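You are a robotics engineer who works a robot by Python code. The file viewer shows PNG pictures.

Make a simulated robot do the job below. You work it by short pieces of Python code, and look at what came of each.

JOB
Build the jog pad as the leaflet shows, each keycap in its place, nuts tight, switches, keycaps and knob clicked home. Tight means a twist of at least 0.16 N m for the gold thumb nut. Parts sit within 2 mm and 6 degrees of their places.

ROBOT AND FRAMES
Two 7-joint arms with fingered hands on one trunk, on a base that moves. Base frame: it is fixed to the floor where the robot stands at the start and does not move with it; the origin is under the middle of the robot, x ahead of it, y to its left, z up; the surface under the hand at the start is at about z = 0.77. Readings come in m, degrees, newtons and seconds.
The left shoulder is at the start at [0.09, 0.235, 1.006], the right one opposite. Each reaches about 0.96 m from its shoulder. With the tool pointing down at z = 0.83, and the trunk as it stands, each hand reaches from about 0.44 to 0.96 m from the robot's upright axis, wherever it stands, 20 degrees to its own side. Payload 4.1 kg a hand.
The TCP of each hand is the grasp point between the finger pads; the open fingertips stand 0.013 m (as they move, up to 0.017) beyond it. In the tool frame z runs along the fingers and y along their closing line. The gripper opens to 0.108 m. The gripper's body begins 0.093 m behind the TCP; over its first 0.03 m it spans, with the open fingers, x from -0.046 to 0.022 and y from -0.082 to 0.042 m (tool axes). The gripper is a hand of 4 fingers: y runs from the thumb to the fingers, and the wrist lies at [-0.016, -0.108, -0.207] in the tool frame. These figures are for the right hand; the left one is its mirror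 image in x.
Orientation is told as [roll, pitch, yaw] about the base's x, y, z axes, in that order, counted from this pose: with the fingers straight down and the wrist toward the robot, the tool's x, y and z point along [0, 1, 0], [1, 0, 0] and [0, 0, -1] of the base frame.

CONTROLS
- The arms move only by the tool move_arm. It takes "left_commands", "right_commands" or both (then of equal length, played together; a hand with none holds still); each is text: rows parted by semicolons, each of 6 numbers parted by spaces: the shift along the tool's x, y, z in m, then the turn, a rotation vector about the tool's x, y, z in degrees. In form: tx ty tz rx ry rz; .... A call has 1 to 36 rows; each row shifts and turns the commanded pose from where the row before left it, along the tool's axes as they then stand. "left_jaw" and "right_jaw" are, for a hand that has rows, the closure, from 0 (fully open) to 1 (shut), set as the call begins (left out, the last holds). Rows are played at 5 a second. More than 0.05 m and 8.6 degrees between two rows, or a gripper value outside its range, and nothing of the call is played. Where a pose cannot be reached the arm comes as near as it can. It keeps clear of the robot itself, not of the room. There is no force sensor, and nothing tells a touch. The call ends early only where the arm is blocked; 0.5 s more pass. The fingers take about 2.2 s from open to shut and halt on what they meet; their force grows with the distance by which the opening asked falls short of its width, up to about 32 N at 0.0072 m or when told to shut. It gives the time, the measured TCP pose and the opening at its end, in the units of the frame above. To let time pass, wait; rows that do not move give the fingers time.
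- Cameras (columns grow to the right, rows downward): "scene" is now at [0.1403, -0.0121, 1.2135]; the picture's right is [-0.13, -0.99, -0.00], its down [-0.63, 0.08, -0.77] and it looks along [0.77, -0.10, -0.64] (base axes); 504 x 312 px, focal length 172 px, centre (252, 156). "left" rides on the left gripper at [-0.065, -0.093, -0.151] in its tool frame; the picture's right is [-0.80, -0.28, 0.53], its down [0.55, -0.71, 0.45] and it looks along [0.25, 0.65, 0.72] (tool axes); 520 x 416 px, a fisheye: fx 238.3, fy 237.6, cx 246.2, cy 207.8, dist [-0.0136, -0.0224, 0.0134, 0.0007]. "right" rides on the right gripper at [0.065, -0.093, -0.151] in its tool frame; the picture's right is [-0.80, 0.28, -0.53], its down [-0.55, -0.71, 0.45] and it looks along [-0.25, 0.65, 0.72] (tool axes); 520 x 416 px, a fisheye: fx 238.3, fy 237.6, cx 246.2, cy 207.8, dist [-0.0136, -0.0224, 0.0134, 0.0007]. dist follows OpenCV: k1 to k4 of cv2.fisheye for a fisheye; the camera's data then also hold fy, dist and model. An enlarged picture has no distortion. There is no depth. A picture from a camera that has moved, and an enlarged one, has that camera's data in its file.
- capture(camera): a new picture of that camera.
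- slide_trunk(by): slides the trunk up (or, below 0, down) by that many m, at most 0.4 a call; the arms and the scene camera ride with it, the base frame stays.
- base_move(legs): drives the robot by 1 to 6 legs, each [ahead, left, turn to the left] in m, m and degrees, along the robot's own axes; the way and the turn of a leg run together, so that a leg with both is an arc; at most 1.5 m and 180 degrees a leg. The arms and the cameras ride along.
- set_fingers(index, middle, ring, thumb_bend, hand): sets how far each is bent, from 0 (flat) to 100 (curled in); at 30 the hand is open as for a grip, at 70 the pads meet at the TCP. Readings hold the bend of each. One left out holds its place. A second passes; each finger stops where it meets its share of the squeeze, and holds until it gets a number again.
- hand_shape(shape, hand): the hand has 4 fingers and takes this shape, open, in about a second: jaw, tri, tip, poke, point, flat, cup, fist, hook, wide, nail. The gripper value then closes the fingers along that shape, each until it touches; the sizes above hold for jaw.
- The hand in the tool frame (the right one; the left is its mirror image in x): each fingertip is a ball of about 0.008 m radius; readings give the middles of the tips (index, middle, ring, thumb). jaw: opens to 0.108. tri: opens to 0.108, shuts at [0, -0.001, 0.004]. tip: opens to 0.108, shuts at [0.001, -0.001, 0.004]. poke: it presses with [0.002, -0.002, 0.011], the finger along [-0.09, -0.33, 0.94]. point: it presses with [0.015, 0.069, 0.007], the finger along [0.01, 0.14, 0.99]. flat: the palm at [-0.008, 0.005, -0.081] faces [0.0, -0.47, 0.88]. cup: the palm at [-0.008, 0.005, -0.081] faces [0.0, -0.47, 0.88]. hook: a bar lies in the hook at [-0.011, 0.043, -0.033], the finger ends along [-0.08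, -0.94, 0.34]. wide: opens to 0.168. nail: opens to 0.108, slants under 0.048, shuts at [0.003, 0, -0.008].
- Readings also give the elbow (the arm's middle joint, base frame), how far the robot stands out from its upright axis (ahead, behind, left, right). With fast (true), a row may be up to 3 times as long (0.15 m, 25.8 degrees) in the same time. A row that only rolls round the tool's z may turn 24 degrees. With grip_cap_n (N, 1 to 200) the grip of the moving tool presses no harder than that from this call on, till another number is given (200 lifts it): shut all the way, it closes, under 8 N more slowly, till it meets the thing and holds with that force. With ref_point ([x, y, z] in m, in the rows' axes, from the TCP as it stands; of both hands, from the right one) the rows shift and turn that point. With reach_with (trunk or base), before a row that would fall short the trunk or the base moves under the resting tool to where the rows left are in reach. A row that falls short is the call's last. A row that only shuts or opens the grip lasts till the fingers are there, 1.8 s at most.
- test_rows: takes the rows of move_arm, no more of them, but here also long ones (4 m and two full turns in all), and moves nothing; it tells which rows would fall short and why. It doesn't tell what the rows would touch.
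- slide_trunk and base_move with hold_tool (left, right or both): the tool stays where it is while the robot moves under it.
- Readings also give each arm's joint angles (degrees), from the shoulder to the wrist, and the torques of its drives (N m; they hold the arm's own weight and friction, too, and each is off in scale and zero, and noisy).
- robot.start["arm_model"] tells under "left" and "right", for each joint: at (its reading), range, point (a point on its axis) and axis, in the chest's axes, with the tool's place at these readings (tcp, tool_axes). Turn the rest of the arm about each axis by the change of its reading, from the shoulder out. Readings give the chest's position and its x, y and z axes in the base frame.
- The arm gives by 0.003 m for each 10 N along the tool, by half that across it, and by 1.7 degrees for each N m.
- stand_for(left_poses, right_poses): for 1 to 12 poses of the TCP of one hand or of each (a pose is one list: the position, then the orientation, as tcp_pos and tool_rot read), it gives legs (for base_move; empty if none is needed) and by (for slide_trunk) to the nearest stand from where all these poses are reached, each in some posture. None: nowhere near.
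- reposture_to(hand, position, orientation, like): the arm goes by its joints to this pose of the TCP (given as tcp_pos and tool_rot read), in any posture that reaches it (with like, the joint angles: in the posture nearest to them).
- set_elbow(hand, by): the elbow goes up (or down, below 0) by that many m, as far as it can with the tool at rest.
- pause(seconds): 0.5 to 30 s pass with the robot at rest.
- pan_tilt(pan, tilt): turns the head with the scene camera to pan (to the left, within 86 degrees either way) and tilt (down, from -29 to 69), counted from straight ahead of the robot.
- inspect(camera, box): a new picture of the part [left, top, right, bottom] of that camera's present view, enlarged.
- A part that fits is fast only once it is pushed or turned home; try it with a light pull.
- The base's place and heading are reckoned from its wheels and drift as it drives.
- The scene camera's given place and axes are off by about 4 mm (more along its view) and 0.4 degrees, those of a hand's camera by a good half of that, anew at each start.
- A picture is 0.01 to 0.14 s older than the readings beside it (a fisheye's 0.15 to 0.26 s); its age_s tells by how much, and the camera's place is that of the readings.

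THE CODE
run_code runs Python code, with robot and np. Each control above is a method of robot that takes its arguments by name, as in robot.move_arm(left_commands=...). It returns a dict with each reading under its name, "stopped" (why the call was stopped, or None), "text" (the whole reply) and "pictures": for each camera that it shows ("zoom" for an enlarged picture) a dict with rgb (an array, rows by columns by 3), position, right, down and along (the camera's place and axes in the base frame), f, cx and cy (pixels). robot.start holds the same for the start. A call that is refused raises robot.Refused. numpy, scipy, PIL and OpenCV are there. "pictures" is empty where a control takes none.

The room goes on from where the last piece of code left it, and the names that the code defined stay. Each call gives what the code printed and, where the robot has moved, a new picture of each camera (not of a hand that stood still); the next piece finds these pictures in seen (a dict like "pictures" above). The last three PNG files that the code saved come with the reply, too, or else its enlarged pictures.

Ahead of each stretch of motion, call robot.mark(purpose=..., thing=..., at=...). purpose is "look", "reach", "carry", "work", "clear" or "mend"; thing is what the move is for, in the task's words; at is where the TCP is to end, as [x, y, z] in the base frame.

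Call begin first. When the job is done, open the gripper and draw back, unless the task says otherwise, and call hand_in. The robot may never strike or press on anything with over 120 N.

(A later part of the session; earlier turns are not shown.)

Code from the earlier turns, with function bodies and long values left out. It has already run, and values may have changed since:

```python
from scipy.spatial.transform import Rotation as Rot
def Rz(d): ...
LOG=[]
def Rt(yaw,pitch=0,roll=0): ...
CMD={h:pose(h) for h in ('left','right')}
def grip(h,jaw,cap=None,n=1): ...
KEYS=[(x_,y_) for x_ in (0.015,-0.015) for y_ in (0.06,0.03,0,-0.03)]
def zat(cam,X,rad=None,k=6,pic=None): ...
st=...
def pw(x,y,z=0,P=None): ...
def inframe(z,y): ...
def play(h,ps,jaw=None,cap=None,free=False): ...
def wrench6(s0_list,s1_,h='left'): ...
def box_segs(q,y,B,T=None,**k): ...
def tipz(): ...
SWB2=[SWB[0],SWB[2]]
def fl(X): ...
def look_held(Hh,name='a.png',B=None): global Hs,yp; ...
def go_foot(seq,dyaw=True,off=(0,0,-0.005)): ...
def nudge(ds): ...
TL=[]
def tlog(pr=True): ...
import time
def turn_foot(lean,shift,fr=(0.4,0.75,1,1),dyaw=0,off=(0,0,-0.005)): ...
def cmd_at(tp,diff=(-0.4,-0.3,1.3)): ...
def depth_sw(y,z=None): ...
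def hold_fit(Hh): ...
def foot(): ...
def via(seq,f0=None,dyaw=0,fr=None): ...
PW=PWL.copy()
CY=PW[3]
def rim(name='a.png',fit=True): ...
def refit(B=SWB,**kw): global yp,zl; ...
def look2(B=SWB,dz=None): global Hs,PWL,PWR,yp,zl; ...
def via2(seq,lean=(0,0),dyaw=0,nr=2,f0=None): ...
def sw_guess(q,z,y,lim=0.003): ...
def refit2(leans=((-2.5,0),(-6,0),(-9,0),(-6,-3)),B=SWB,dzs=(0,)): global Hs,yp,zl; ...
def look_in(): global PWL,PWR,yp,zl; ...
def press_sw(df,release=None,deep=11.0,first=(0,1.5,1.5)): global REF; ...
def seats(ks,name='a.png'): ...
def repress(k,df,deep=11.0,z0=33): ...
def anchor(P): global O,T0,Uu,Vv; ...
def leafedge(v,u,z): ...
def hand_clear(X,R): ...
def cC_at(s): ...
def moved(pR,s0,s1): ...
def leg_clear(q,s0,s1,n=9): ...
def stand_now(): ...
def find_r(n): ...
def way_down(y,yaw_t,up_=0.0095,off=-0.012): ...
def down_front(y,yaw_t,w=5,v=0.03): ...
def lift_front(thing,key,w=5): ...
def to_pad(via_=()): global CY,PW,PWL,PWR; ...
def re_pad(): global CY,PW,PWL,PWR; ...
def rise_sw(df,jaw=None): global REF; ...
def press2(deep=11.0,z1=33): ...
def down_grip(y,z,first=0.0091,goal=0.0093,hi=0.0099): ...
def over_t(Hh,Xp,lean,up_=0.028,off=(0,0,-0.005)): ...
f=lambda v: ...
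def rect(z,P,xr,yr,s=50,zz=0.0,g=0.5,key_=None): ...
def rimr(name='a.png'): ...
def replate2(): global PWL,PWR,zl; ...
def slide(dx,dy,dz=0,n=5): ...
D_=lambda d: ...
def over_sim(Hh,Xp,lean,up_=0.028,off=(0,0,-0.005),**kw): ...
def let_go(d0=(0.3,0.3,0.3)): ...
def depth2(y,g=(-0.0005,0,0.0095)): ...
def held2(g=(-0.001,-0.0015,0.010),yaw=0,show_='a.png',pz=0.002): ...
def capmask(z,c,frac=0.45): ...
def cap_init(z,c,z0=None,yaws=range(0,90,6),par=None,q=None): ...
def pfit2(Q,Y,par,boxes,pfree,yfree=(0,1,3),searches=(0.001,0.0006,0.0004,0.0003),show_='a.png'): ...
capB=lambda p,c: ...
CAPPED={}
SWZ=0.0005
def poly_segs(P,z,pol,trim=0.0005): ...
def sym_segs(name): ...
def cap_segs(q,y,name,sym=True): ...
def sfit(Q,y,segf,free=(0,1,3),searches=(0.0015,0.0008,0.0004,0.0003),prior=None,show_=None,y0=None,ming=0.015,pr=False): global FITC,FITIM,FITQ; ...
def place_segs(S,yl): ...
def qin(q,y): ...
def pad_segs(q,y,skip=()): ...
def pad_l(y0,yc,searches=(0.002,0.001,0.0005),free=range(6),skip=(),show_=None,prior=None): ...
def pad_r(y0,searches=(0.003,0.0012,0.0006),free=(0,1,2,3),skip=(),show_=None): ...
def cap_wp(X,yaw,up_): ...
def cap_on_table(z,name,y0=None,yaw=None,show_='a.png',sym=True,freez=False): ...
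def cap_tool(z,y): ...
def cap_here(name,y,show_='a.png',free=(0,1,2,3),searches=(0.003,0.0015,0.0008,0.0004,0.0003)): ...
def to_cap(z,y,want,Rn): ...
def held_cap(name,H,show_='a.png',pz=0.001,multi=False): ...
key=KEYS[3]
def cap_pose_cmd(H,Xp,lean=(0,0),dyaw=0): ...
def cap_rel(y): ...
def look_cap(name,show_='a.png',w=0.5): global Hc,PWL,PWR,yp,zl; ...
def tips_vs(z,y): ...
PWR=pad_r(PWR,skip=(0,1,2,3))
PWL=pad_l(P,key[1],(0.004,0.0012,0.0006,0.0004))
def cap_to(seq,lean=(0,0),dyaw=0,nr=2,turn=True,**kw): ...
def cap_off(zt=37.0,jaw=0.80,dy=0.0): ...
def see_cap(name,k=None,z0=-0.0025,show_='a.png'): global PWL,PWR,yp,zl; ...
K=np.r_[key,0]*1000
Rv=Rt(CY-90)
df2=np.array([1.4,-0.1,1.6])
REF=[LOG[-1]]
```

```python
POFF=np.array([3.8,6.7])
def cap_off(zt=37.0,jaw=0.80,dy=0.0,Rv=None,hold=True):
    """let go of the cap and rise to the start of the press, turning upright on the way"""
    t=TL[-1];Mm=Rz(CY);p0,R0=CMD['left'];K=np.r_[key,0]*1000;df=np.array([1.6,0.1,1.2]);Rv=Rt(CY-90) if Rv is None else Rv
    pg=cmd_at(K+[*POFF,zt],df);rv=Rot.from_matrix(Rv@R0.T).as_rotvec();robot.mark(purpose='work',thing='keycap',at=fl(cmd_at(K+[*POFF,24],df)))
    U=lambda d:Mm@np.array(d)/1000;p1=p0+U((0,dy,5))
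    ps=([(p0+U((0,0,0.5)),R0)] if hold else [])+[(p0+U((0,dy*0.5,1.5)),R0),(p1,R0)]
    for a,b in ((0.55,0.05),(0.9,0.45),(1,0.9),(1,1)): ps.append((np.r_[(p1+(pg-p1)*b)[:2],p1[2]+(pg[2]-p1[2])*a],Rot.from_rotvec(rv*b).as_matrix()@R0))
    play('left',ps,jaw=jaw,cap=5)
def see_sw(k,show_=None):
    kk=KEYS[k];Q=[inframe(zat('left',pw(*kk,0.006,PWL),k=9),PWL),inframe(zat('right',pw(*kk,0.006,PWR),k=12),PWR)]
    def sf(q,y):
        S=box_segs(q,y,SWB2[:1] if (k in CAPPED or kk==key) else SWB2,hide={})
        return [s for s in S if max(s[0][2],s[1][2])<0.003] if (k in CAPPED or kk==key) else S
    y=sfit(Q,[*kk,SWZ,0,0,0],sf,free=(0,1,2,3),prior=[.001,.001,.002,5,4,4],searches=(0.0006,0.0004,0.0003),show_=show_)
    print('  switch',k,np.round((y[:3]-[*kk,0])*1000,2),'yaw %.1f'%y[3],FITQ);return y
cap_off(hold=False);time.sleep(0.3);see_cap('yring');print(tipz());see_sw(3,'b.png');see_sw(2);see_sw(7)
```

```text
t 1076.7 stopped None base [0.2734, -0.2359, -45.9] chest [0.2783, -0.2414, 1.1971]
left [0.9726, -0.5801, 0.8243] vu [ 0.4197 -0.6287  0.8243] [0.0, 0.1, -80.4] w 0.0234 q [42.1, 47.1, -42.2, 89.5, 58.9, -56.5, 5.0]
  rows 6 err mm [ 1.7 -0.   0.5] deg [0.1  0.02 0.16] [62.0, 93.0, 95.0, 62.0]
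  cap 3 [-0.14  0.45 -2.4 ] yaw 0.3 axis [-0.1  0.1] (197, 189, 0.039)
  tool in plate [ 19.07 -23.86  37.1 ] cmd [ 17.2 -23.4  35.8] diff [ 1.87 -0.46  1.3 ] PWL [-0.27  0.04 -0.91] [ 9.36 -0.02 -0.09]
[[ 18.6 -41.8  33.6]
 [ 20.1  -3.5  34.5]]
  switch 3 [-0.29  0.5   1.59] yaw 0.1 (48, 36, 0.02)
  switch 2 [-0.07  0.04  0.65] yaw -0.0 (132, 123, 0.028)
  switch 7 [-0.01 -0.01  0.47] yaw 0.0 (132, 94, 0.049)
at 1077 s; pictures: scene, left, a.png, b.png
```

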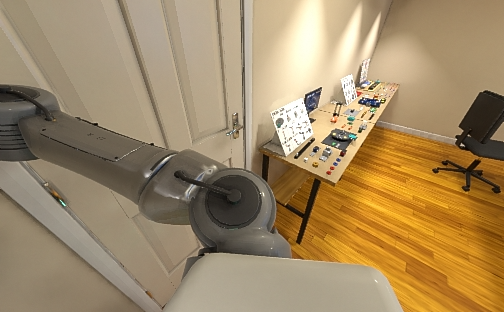

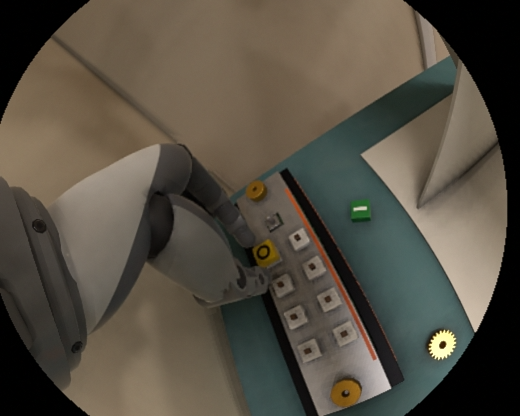

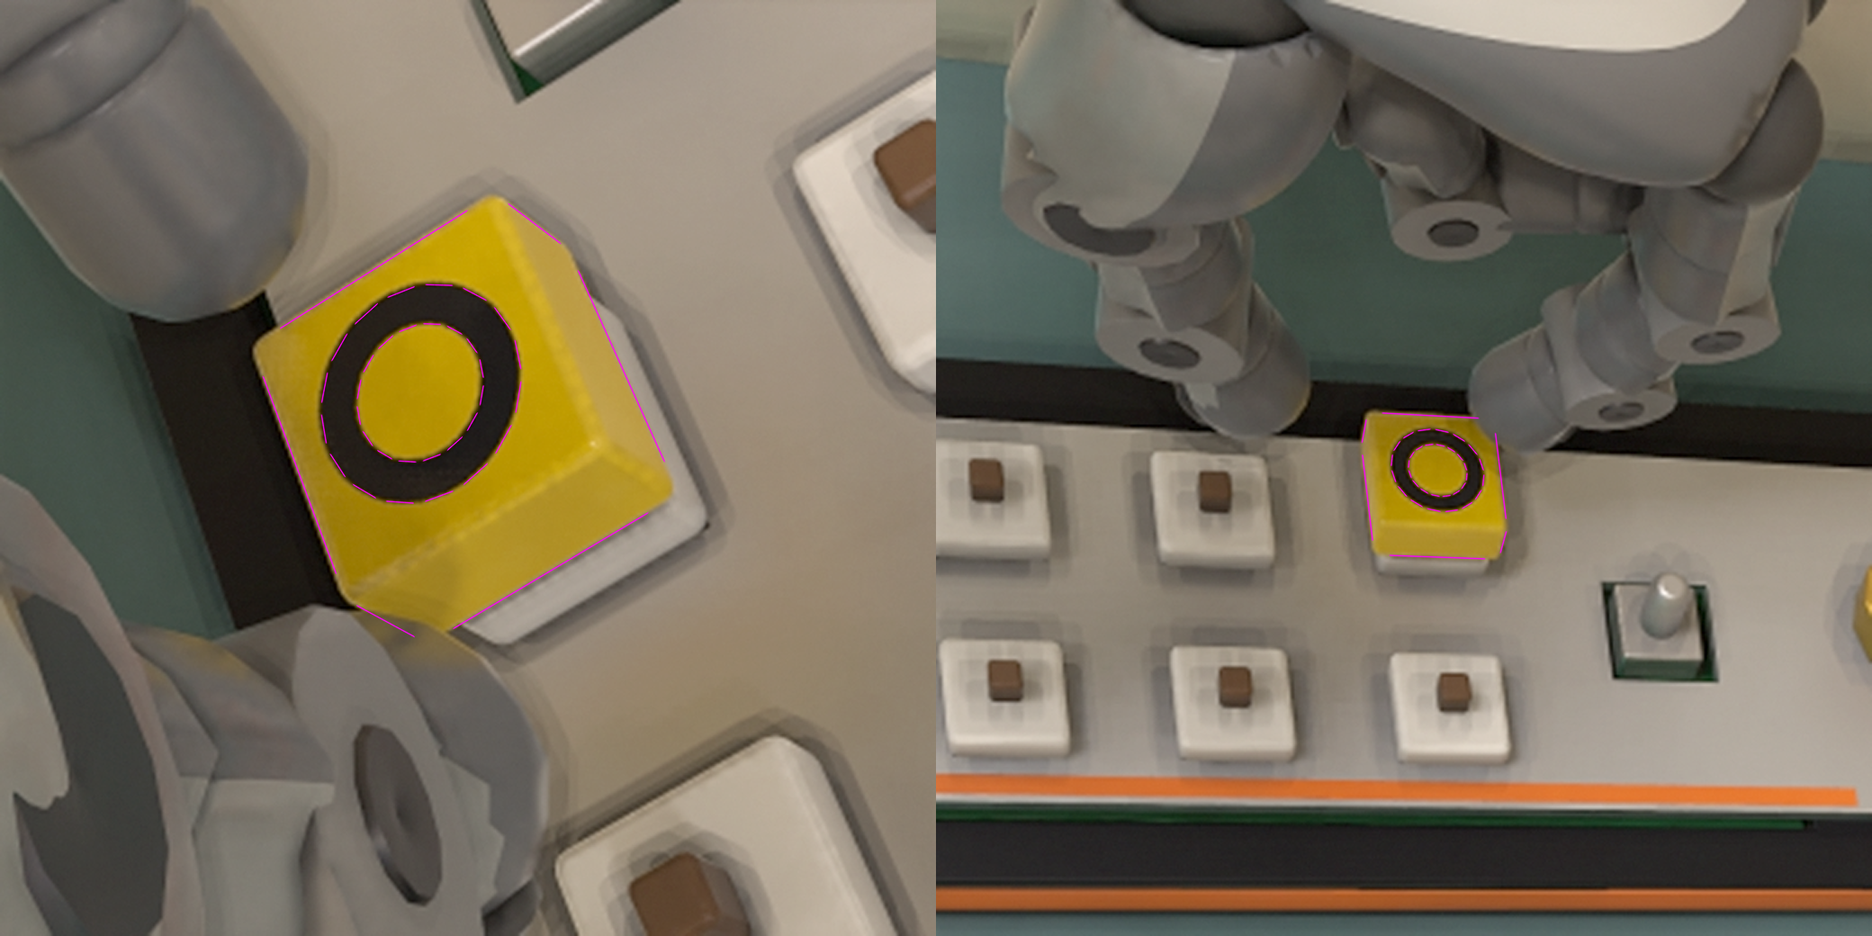

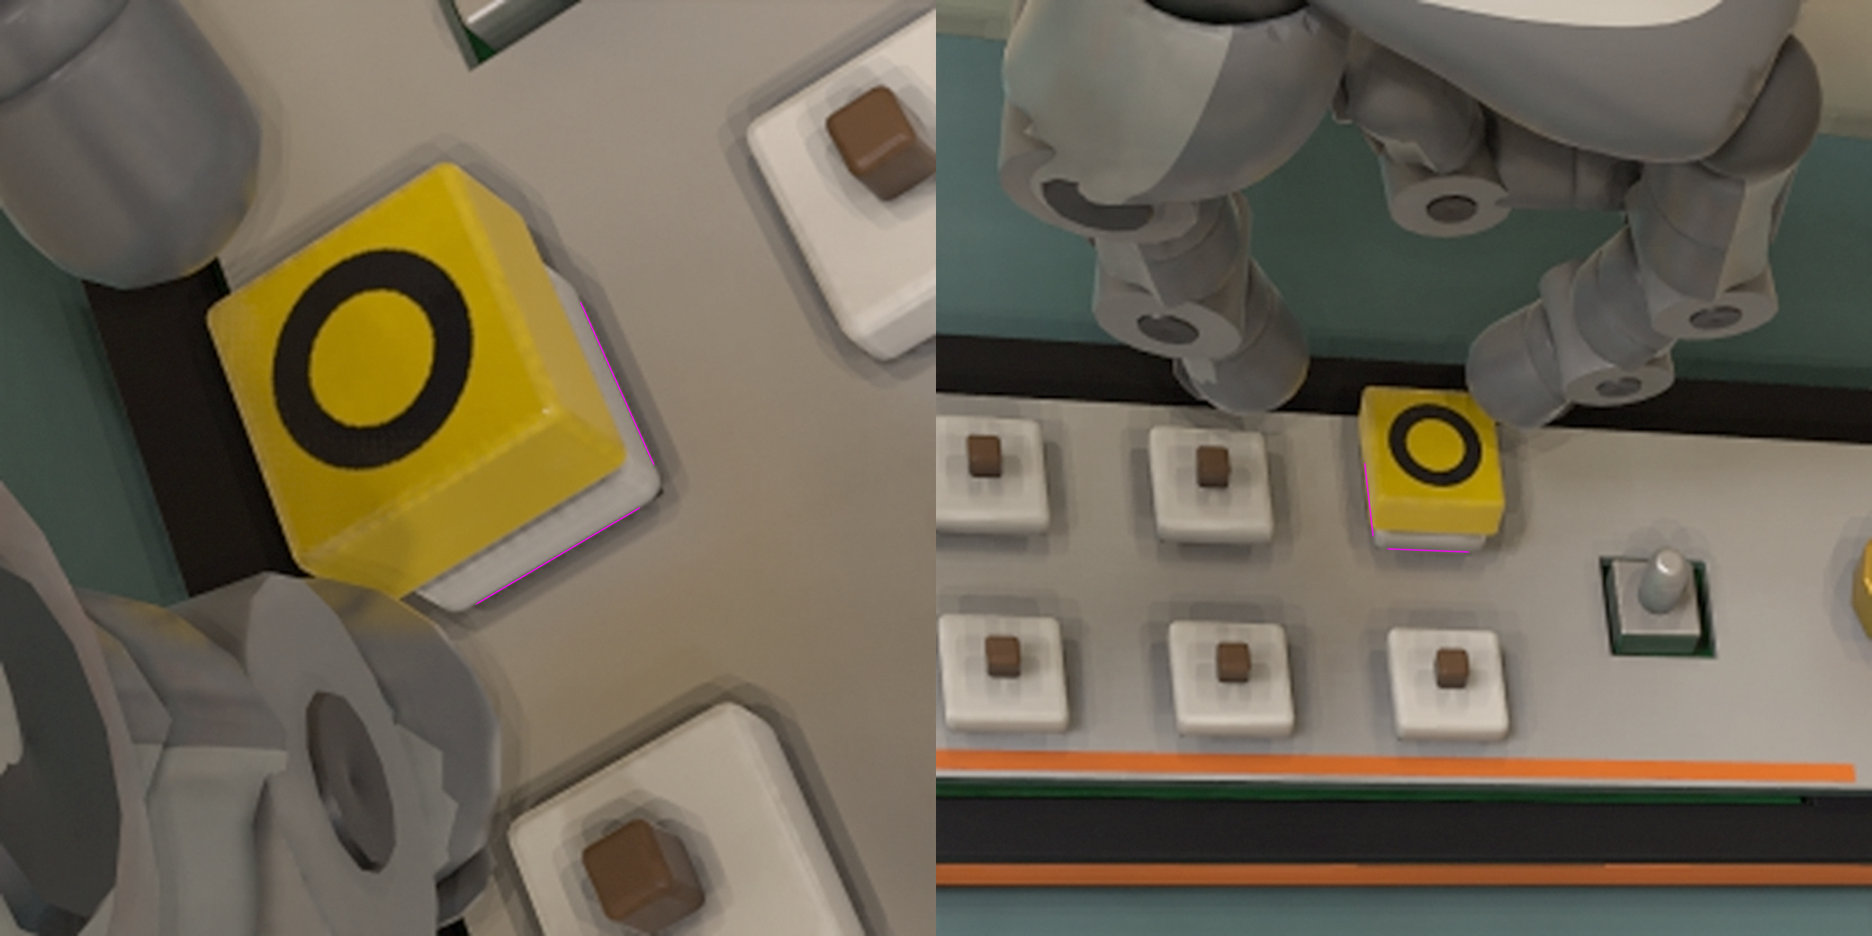

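```python
def cap_press(deep=23.5,off=(0,0),comp=(0.5,0.8),z1=37,zs=(36.3,35,33,31,28.5,26)):
    K=np.r_[key,0]*1000;Rv=Rt(CY-90);t=TL[-1];df=t['tp']*1000-Rz(CY).T@(CMD['left'][0]-PW[:3])*1000;df[2]=min(max(df[2]+0.4,0.8),1.8);print('diff',np.round(df,2))
    zz=list(zs)+[deep+0.8,deep,deep,deep+2,28,30.5,33.5,z1]
    play('left',[(cmd_at(K+np.r_[POFF+off+np.array(comp)*max(0,30.7-z_)/7.2,z_],df),Rv) for z_ in zz],jaw=1.0,cap=200)
cap_press();time.sleep(0.3);see_cap('yring',z0=-0.0035);print(tipz())
```

```text
diff [ 1.87 -0.46  1.7 ]
t 1080.0 stopped None base [0.2734, -0.2358, -45.9] chest [0.2782, -0.2413, 1.1971]
left [0.9721, -0.5789, 0.8241] vu [ 0.4193 -0.6275  0.8241] [0.0, 0.1, -80.3] w 0.0002 q [42.0, 47.0, -42.2, 89.6, 58.7, -56.6, 5.1]
  rows 14 err mm [1.5 0.7 0.8] deg [0.1  0.02 0.26] [69.0, 100.0, 100.0, 72.0]
  cap 3 [-0.11  0.15 -3.68] yaw 1.4 axis [-0.2 -0.2] (132, 121, 0.037)
  tool in plate [ 18.4  -22.67  36.19] cmd [ 16.93 -22.84  35.3 ] diff [1.47 0.17 0.89] PWL [ 0.75 -0.59  1.41] [ 9.36 -0.07 -0.22]
[[ 17.4 -29.4  31.4]
 [ 16.9 -21.3  34. ]]
at 1080 s; pictures: scene, left, a.png
```

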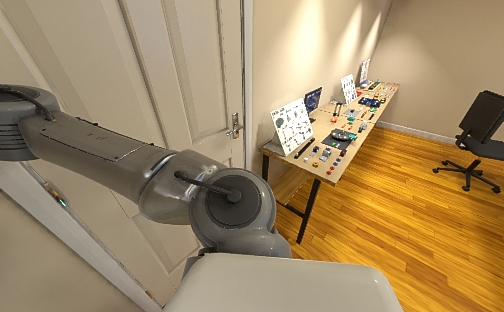

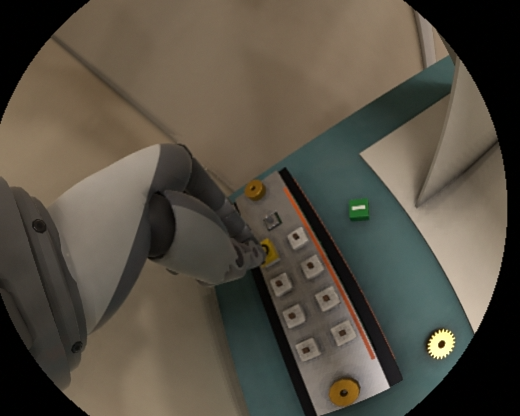

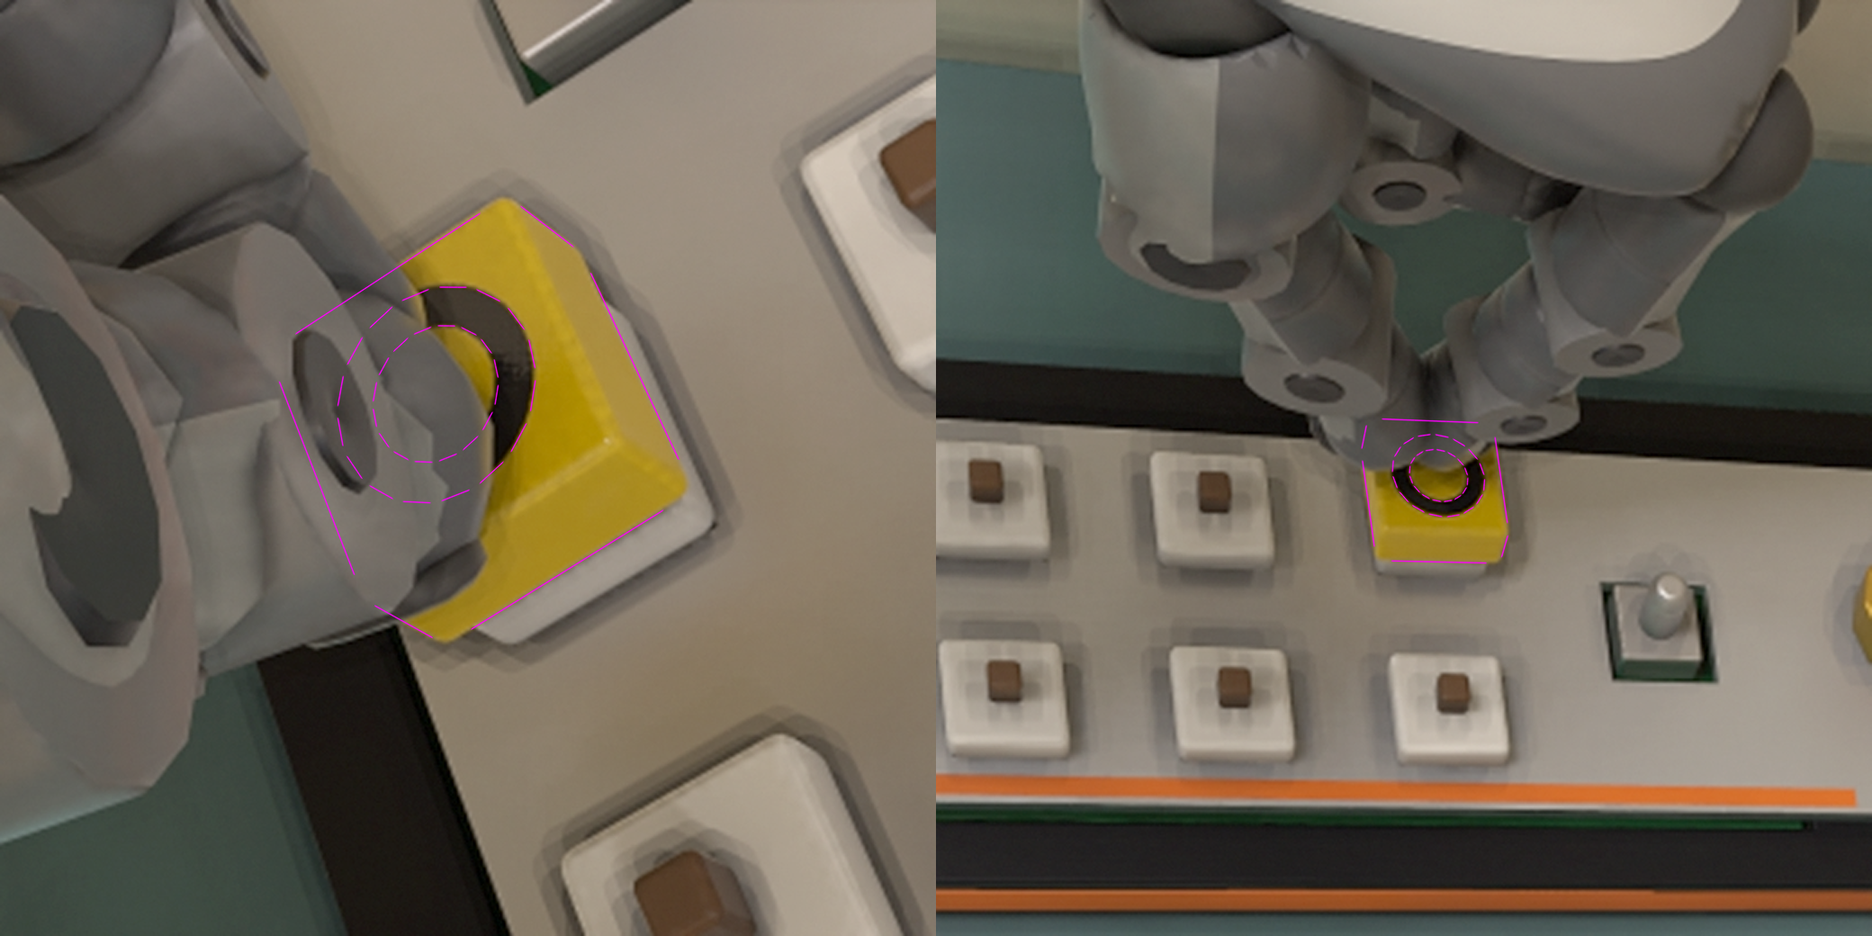

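```python
def tip_to(seq):
    """index tip's middle along seq (mm; x,y from the key, z above the plate), from its measured place"""
    p0,R0=CMD['left'];t0=tipz()[0]-np.r_[key,0]*1000
    return play('left',[(p0+Rz(CY)@(np.array(d,float)-t0)/1000,R0) for d in seq])
def nudge(seq):
    p0,R0=CMD['left'];return play('left',[(p0+Rz(CY)@np.array(d,float)/1000,R0) for d in seq])
def rep(name,z0=-0.0035):
    time.sleep(0.25);see_cap(name,z0=z0);print('  tips',np.round(tipz()-np.r_[key,0]*1000,1).tolist(),'F',np.round(wrench6(REF,st)[0][:3],1))
REF=[LOG[-1]];print(st['left_fingertips'])
tip_to([(1.7,2.2,30),(1.2,3.2,28.3),(1.2,3.4,26.5),(1.2,3.4,25),(1.3,3.5,23.5)]);rep('yring')
```

```text
[[-0.001, 0.0067, 0.0048], [0.0091, -0.0028, -0.0628], [0.0274, -0.0049, -0.0712], [-0.0015, -0.0014, 0.0022]]
t 1081.5 stopped None base [0.2734, -0.2359, -45.9] chest [0.2776, -0.2409, 1.1972]
left [0.9706, -0.5766, 0.8172] vu [ 0.4181 -0.625   0.8172] [0.0, 0.0, -80.4] w 0.0002 q [41.3, 47.0, -42.2, 89.7, 58.3, -56.0, 5.0]
  rows 5 err mm [1.6 0.3 1.8] deg [0.   0.   0.16] [69.0, 100.0, 100.0, 71.0]
  cap 3 [-0.09  0.16 -3.64] yaw 1.4 axis [-0.6 -0.2] (108, 95, 0.019)
  tool in plate [ 17.36 -19.7   30.65] cmd [ 15.83 -19.94  27.4 ] diff [1.53 0.24 3.25] PWL [-0.22  0.21 -0.86] [ 9.39 -0.1  -0.11]
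  tips [[0.3, 3.4, 25.6], [0.5, 12.0, 28.3]] F [0.4 1.8 6.1]
at 1081 s; pictures: scene, left, a.png
```

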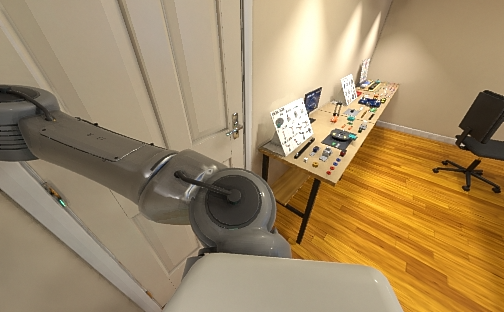

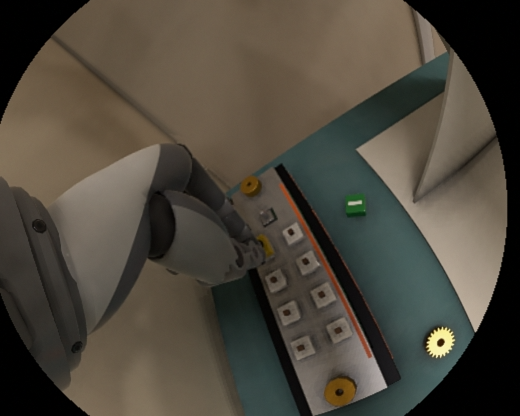

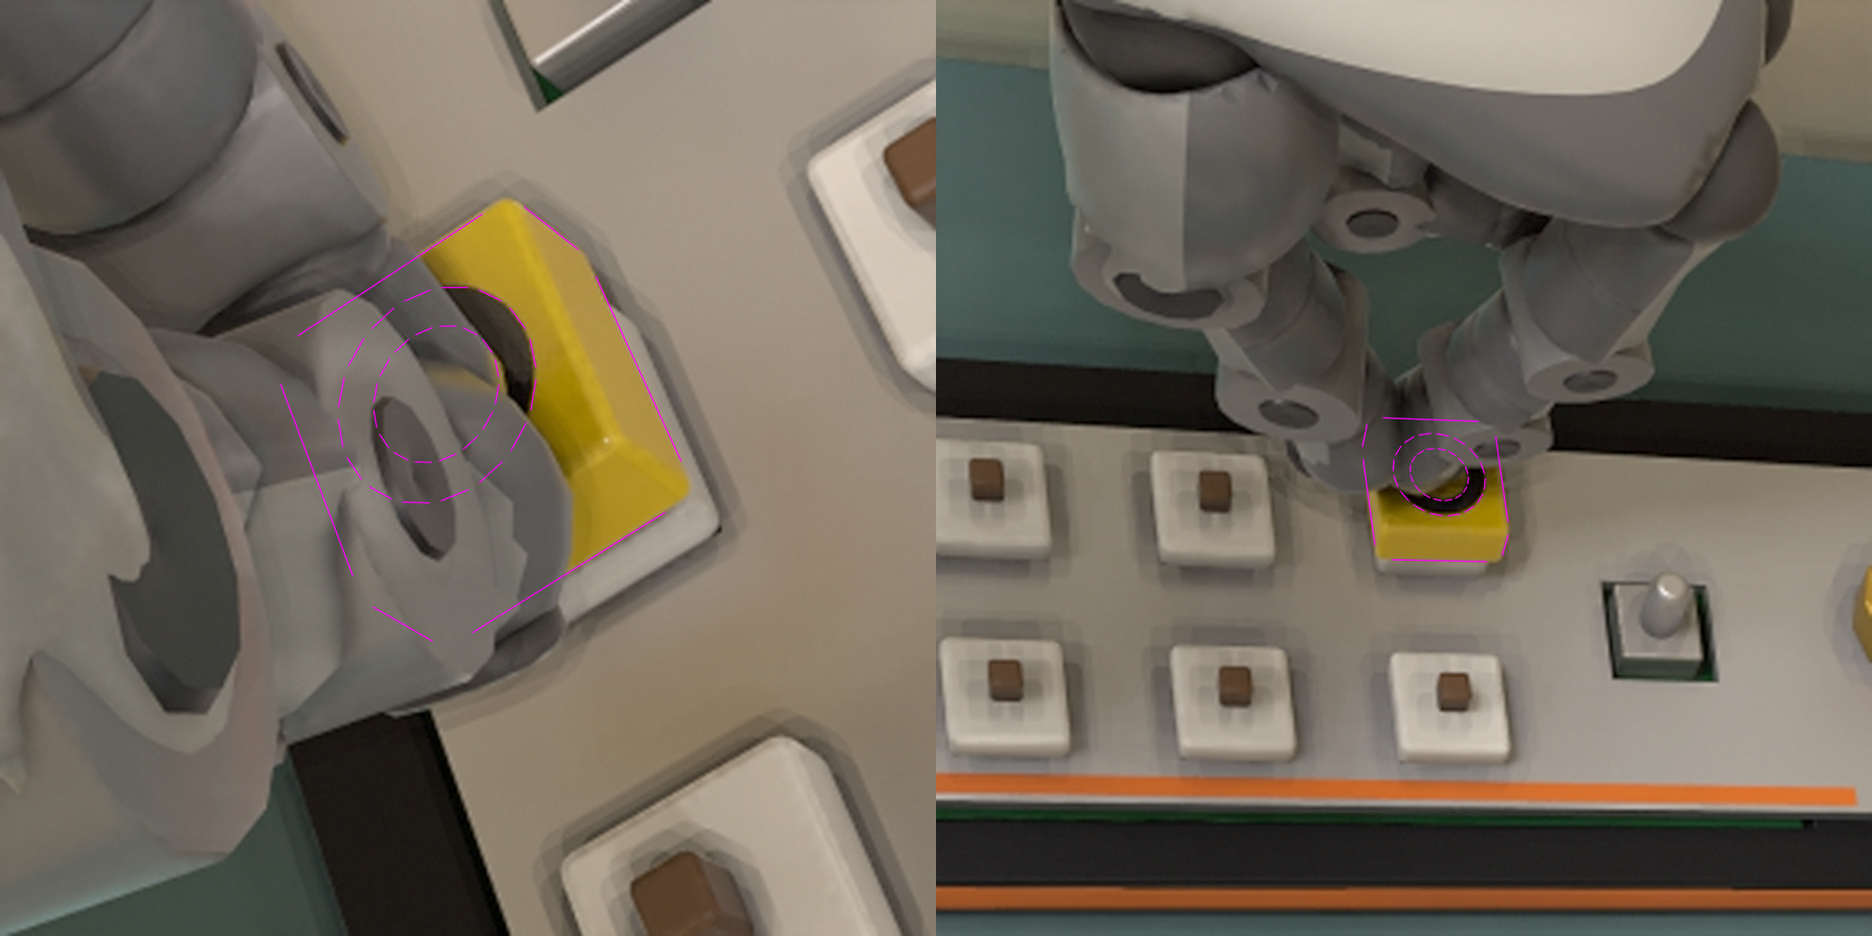

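```python
nudge([(0.2,0.25,-1.5),(0.4,0.5,-3.0),(0.5,0.7,-4.0)]);rep('yring')
```

```text
t 1082.6 stopped None base [0.2733, -0.2359, -45.9] chest [0.2761, -0.2404, 1.1957]
left [0.9709, -0.577, 0.8169] vu [ 0.4183 -0.6254  0.8169] [0.0, -0.3, -80.5] w 0.0002 q [41.2, 46.9, -42.1, 89.3, 58.5, -55.6, 4.6]
  rows 3 err mm [ 1.5 -0.9  5.5] deg [-0.3  -0.05  0.06] [70.0, 100.0, 100.0, 71.0]
  cap 3 [-0.12  0.17 -3.59] yaw 1.3 axis [-0.5  0.2] (110, 93, 0.02)
  tool in plate [ 17.61 -20.28  30.33] cmd [ 16.33 -19.24  23.4 ] diff [ 1.28 -1.04  6.93] PWL [-0.13  0.11 -1.11] [ 9.31 -0.11 -0.16]
  tips [[0.0, 3.0, 26.1], [0.8, 11.4, 27.9]] F [ 1.5  2.1 12.9]
at 1083 s; pictures: scene, a.png
```

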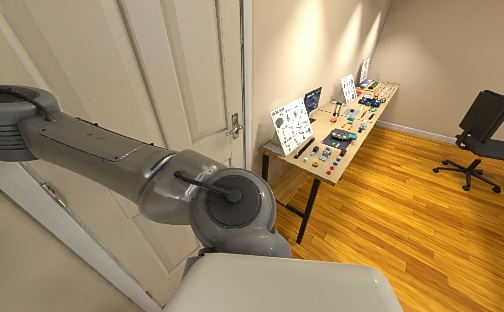

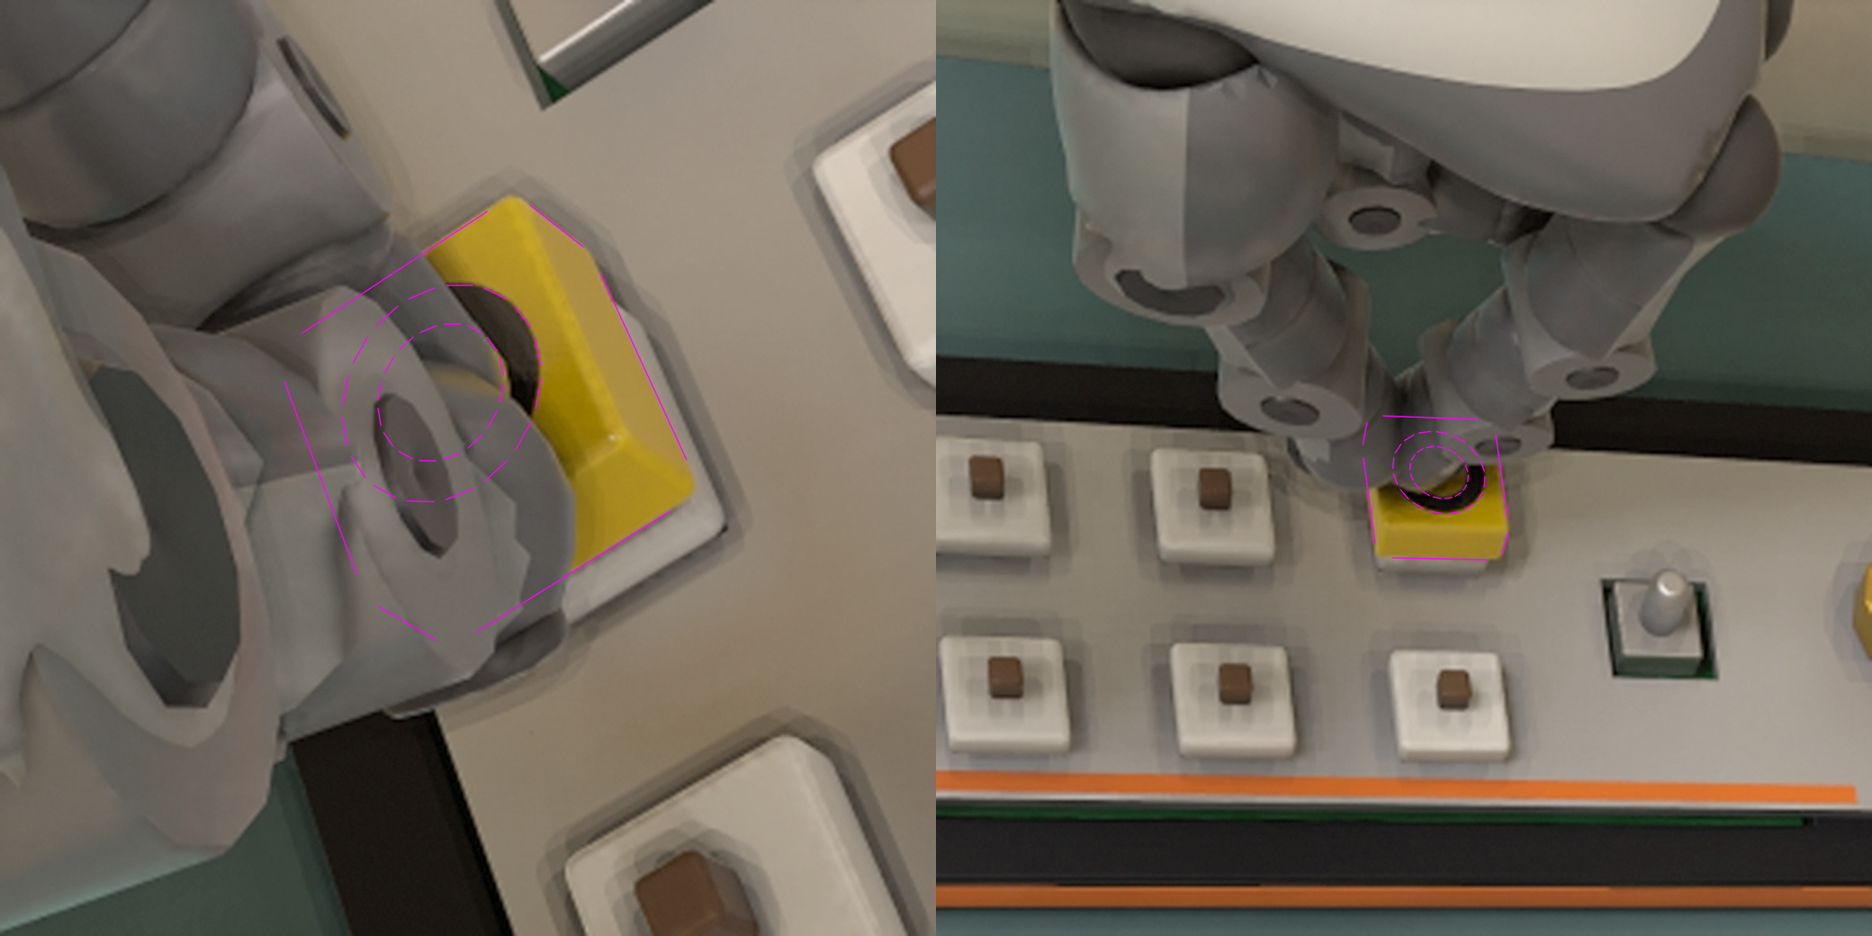

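```python
nudge([(0.25,0.35,-2),(0.45,0.7,-4),(0.45,0.7,-4),(0.2,0.3,-1.5),(-0.2,-0.3,1.5),(-0.5,-0.7,4.0),(-0.6,-0.8,6.5),(-0.6,-0.8,9),(-0.6,-0.8,11)]);rep('yring')
```

```text
t 1084.9 stopped None base [0.2734, -0.2359, -45.9] chest [0.278, -0.2417, 1.1976]
left [0.9708, -0.5766, 0.8232] vu [ 0.4183 -0.625   0.8232] [0.0, 0.1, -80.4] w 0.0002 q [42.0, 47.7, -43.0, 90.2, 58.9, -55.9, 5.7]
  rows 9 err mm [1.9 0.4 0.8] deg [0.1  0.02 0.16] [69.0, 100.0, 100.0, 72.0]
  cap 3 [-0.02 -0.   -3.98] yaw 1.4 axis [-0.3 -0.4] (128, 113, 0.04)
  tool in plate [ 17.76 -20.2   35.95] cmd [ 15.73 -20.04  34.4 ] diff [ 2.03 -0.16  1.55] PWL [ 0.1   0.23 -0.52] [ 9.41 -0.03 -0.01]
  tips [[0.8, 3.5, 31.0], [1.0, 11.2, 33.4]] F [0.5 0.2 0.8]
at 1085 s; pictures: scene, left, a.png
```

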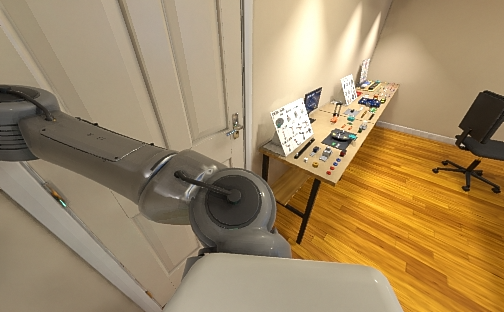

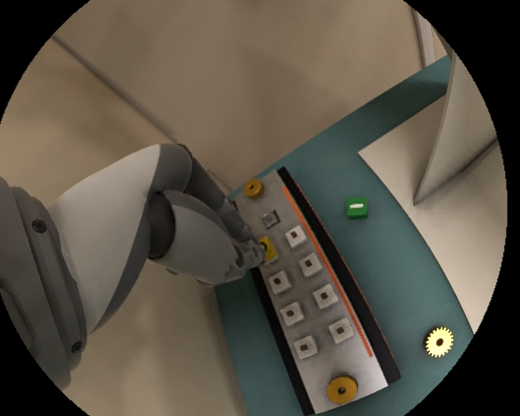

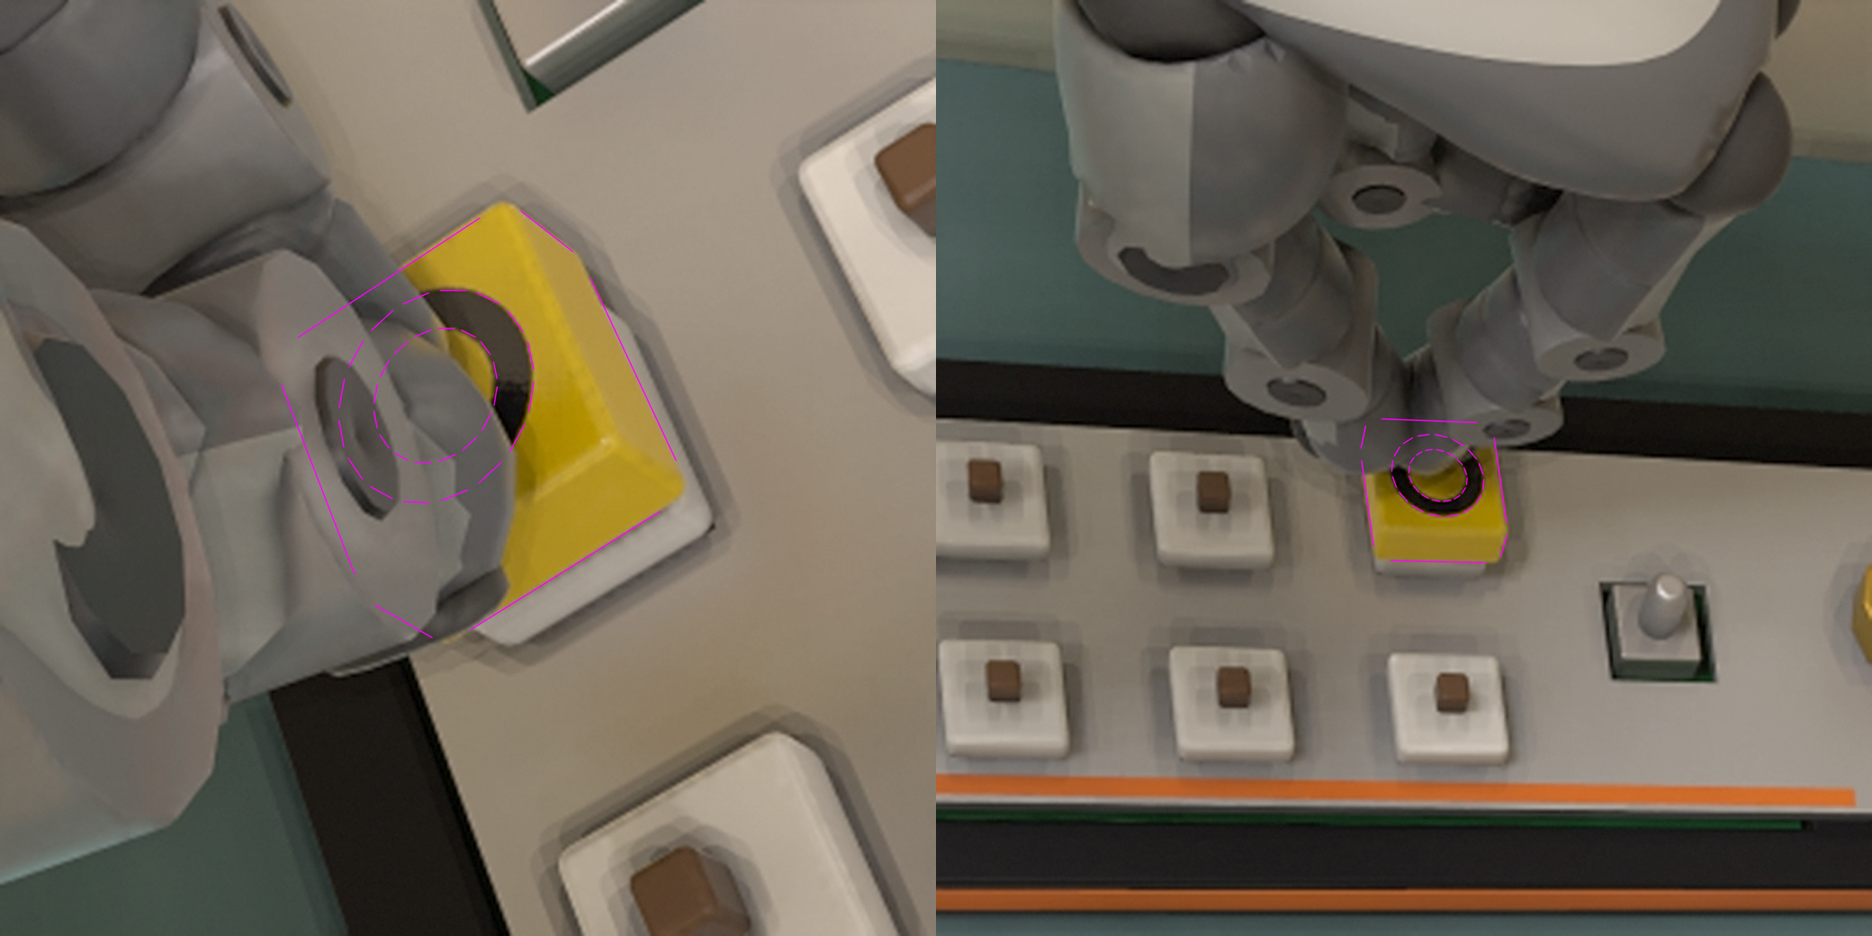

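```python
df2=np.array([1.6,0.0,1.5]);robot.mark(purpose='mend',thing='yellow ring keycap',at=fl(cmd_at(K+[0,-0.9,20],df2)))
play('left',[(cmd_at(K+[x_,y_,z_],df2),Rv) for x_,y_,z_ in ((2,6,36),(0.8,2,35.5),(0.1,-0.6,33),(0,-0.8,28),(0,-0.8,23),(0,-0.8,21))],jaw=0.81,cap=5)
REF=[LOG[-1]];rep('yring');print(st['left_bend'])
```

```text
t 1086.4 stopped None base [0.2734, -0.2359, -45.9] chest [0.2779, -0.2418, 1.1976]
left [0.9716, -0.5885, 0.8079] vu [ 0.4177 -0.637   0.8079] [0.0, 0.2, -80.4] w 0.0212 q [42.4, 45.6, -43.9, 87.1, 58.1, -54.6, 4.8]
  rows 6 err mm [ 3.2 -0.5  0.4] deg [0.2  0.03 0.16] [62.0, 93.0, 95.0, 62.0]
  cap 3 [-0.1   0.11 -3.74] yaw 1.3 axis [-0.   0.2] (184, 168, 0.047)
  tool in plate [ 15.69 -31.02  21.65] cmd [ 13.4 -30.8  19.5] diff [ 2.29 -0.22  2.15] PWL [ 1.1  -0.86 -2.65] [ 9.45  0.05 -0.06]
  tips [[1.2, -18.0, 17.7], [0.8, 17.1, 18.5]] F [0. 0. 0.]
[62.0, 93.0, 95.0, 62.0]
at 1086 s; pictures: scene, left, a.png
```

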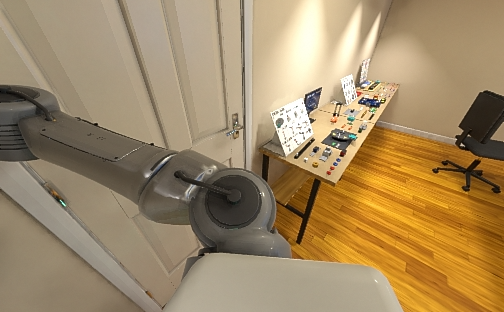

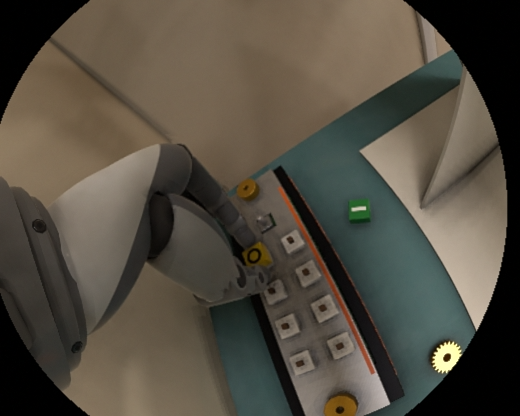

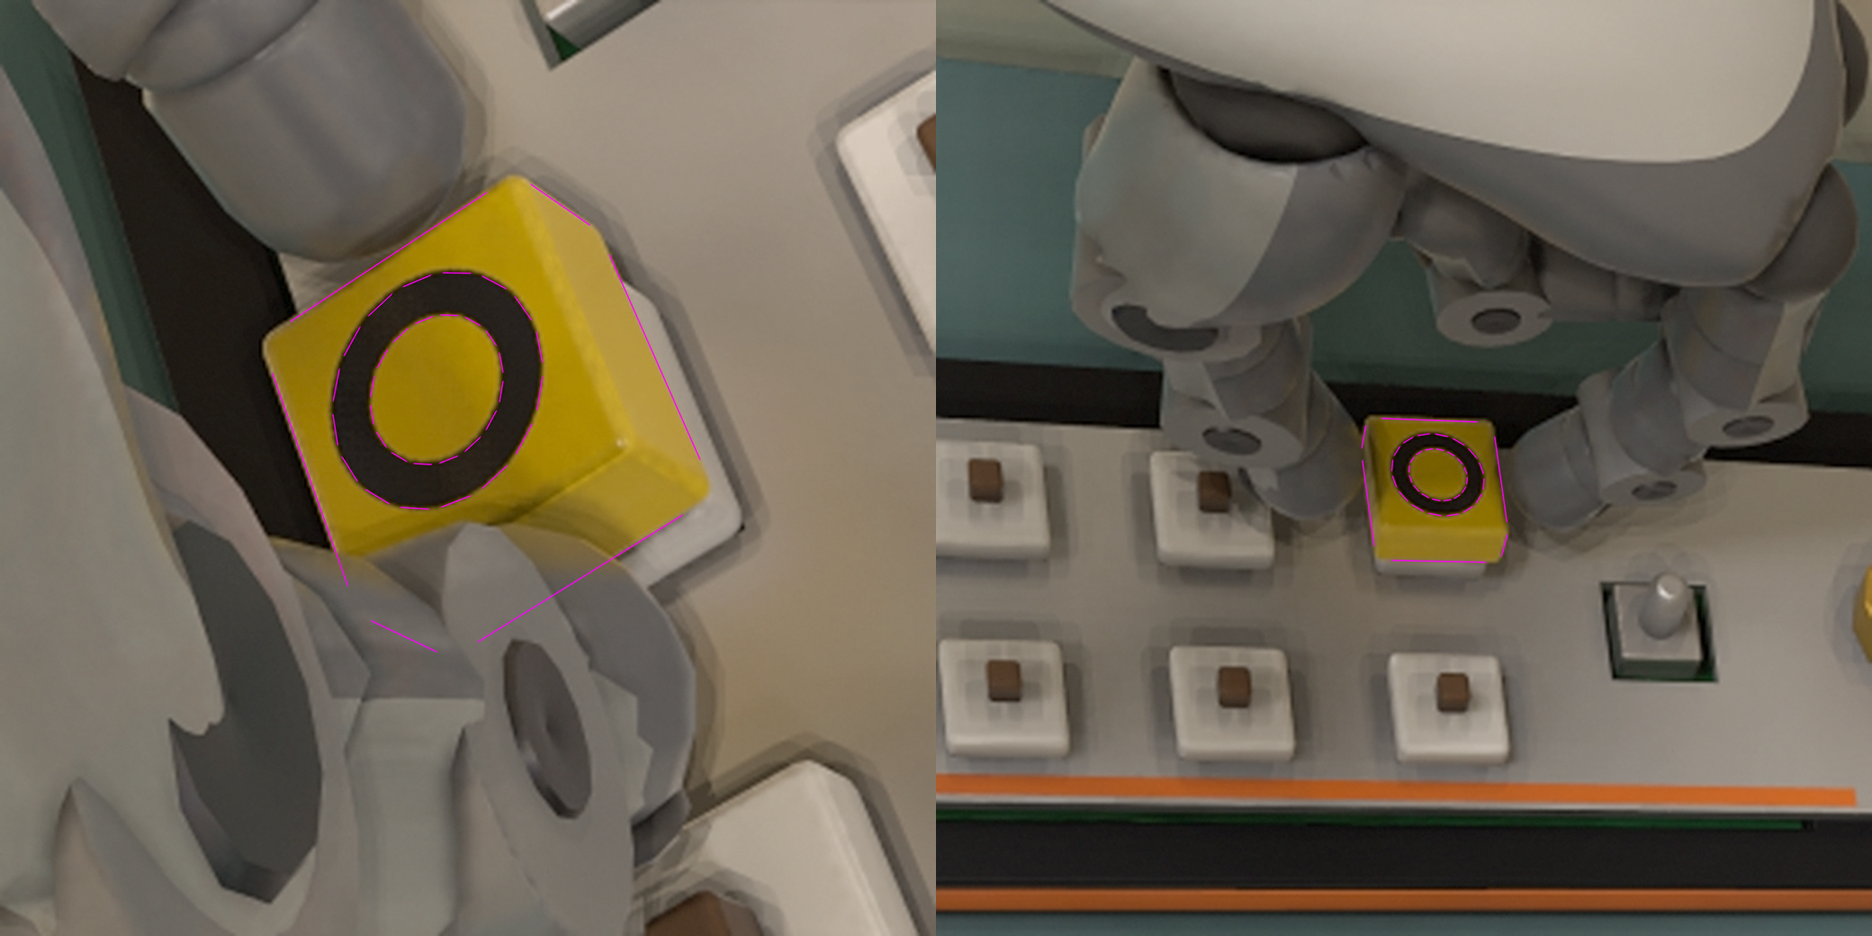

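```python
nudge([(-0.3,-0.3,-0.7),(-0.6,-0.7,-1.4),(-0.7,-0.8,-1.6)]);rep('yring')
```

```text
t 1087.1 stopped None base [0.2734, -0.2359, -45.9] chest [0.2779, -0.2418, 1.1976]
left [0.9695, -0.5887, 0.8055] vu [ 0.4156 -0.6369  0.8055] [0.0, 0.1, -80.4] w 0.0212 q [42.4, 45.4, -44.0, 87.0, 57.9, -54.5, 4.8]
  rows 3 err mm [ 1.6  0.2 -0.4] deg [0.1  0.02 0.16] [62.0, 93.0, 95.0, 62.0]
  cap 3 [-0.06  0.04 -3.82] yaw 1.3 axis [-0.1  0.2] (183, 162, 0.049)
  tool in plate [ 15.16 -31.74  19.3 ] cmd [ 12.7 -31.6  17.9] diff [ 2.46 -0.14  1.4 ] PWL [ 1.02  1.39 -1.66] [9.36 0.05 0.06]
  tips [[0.6, -18.7, 15.3], [0.3, 16.4, 16.1]] F [-0.2  0.   0.1]
at 1087 s; pictures: scene, a.png
```

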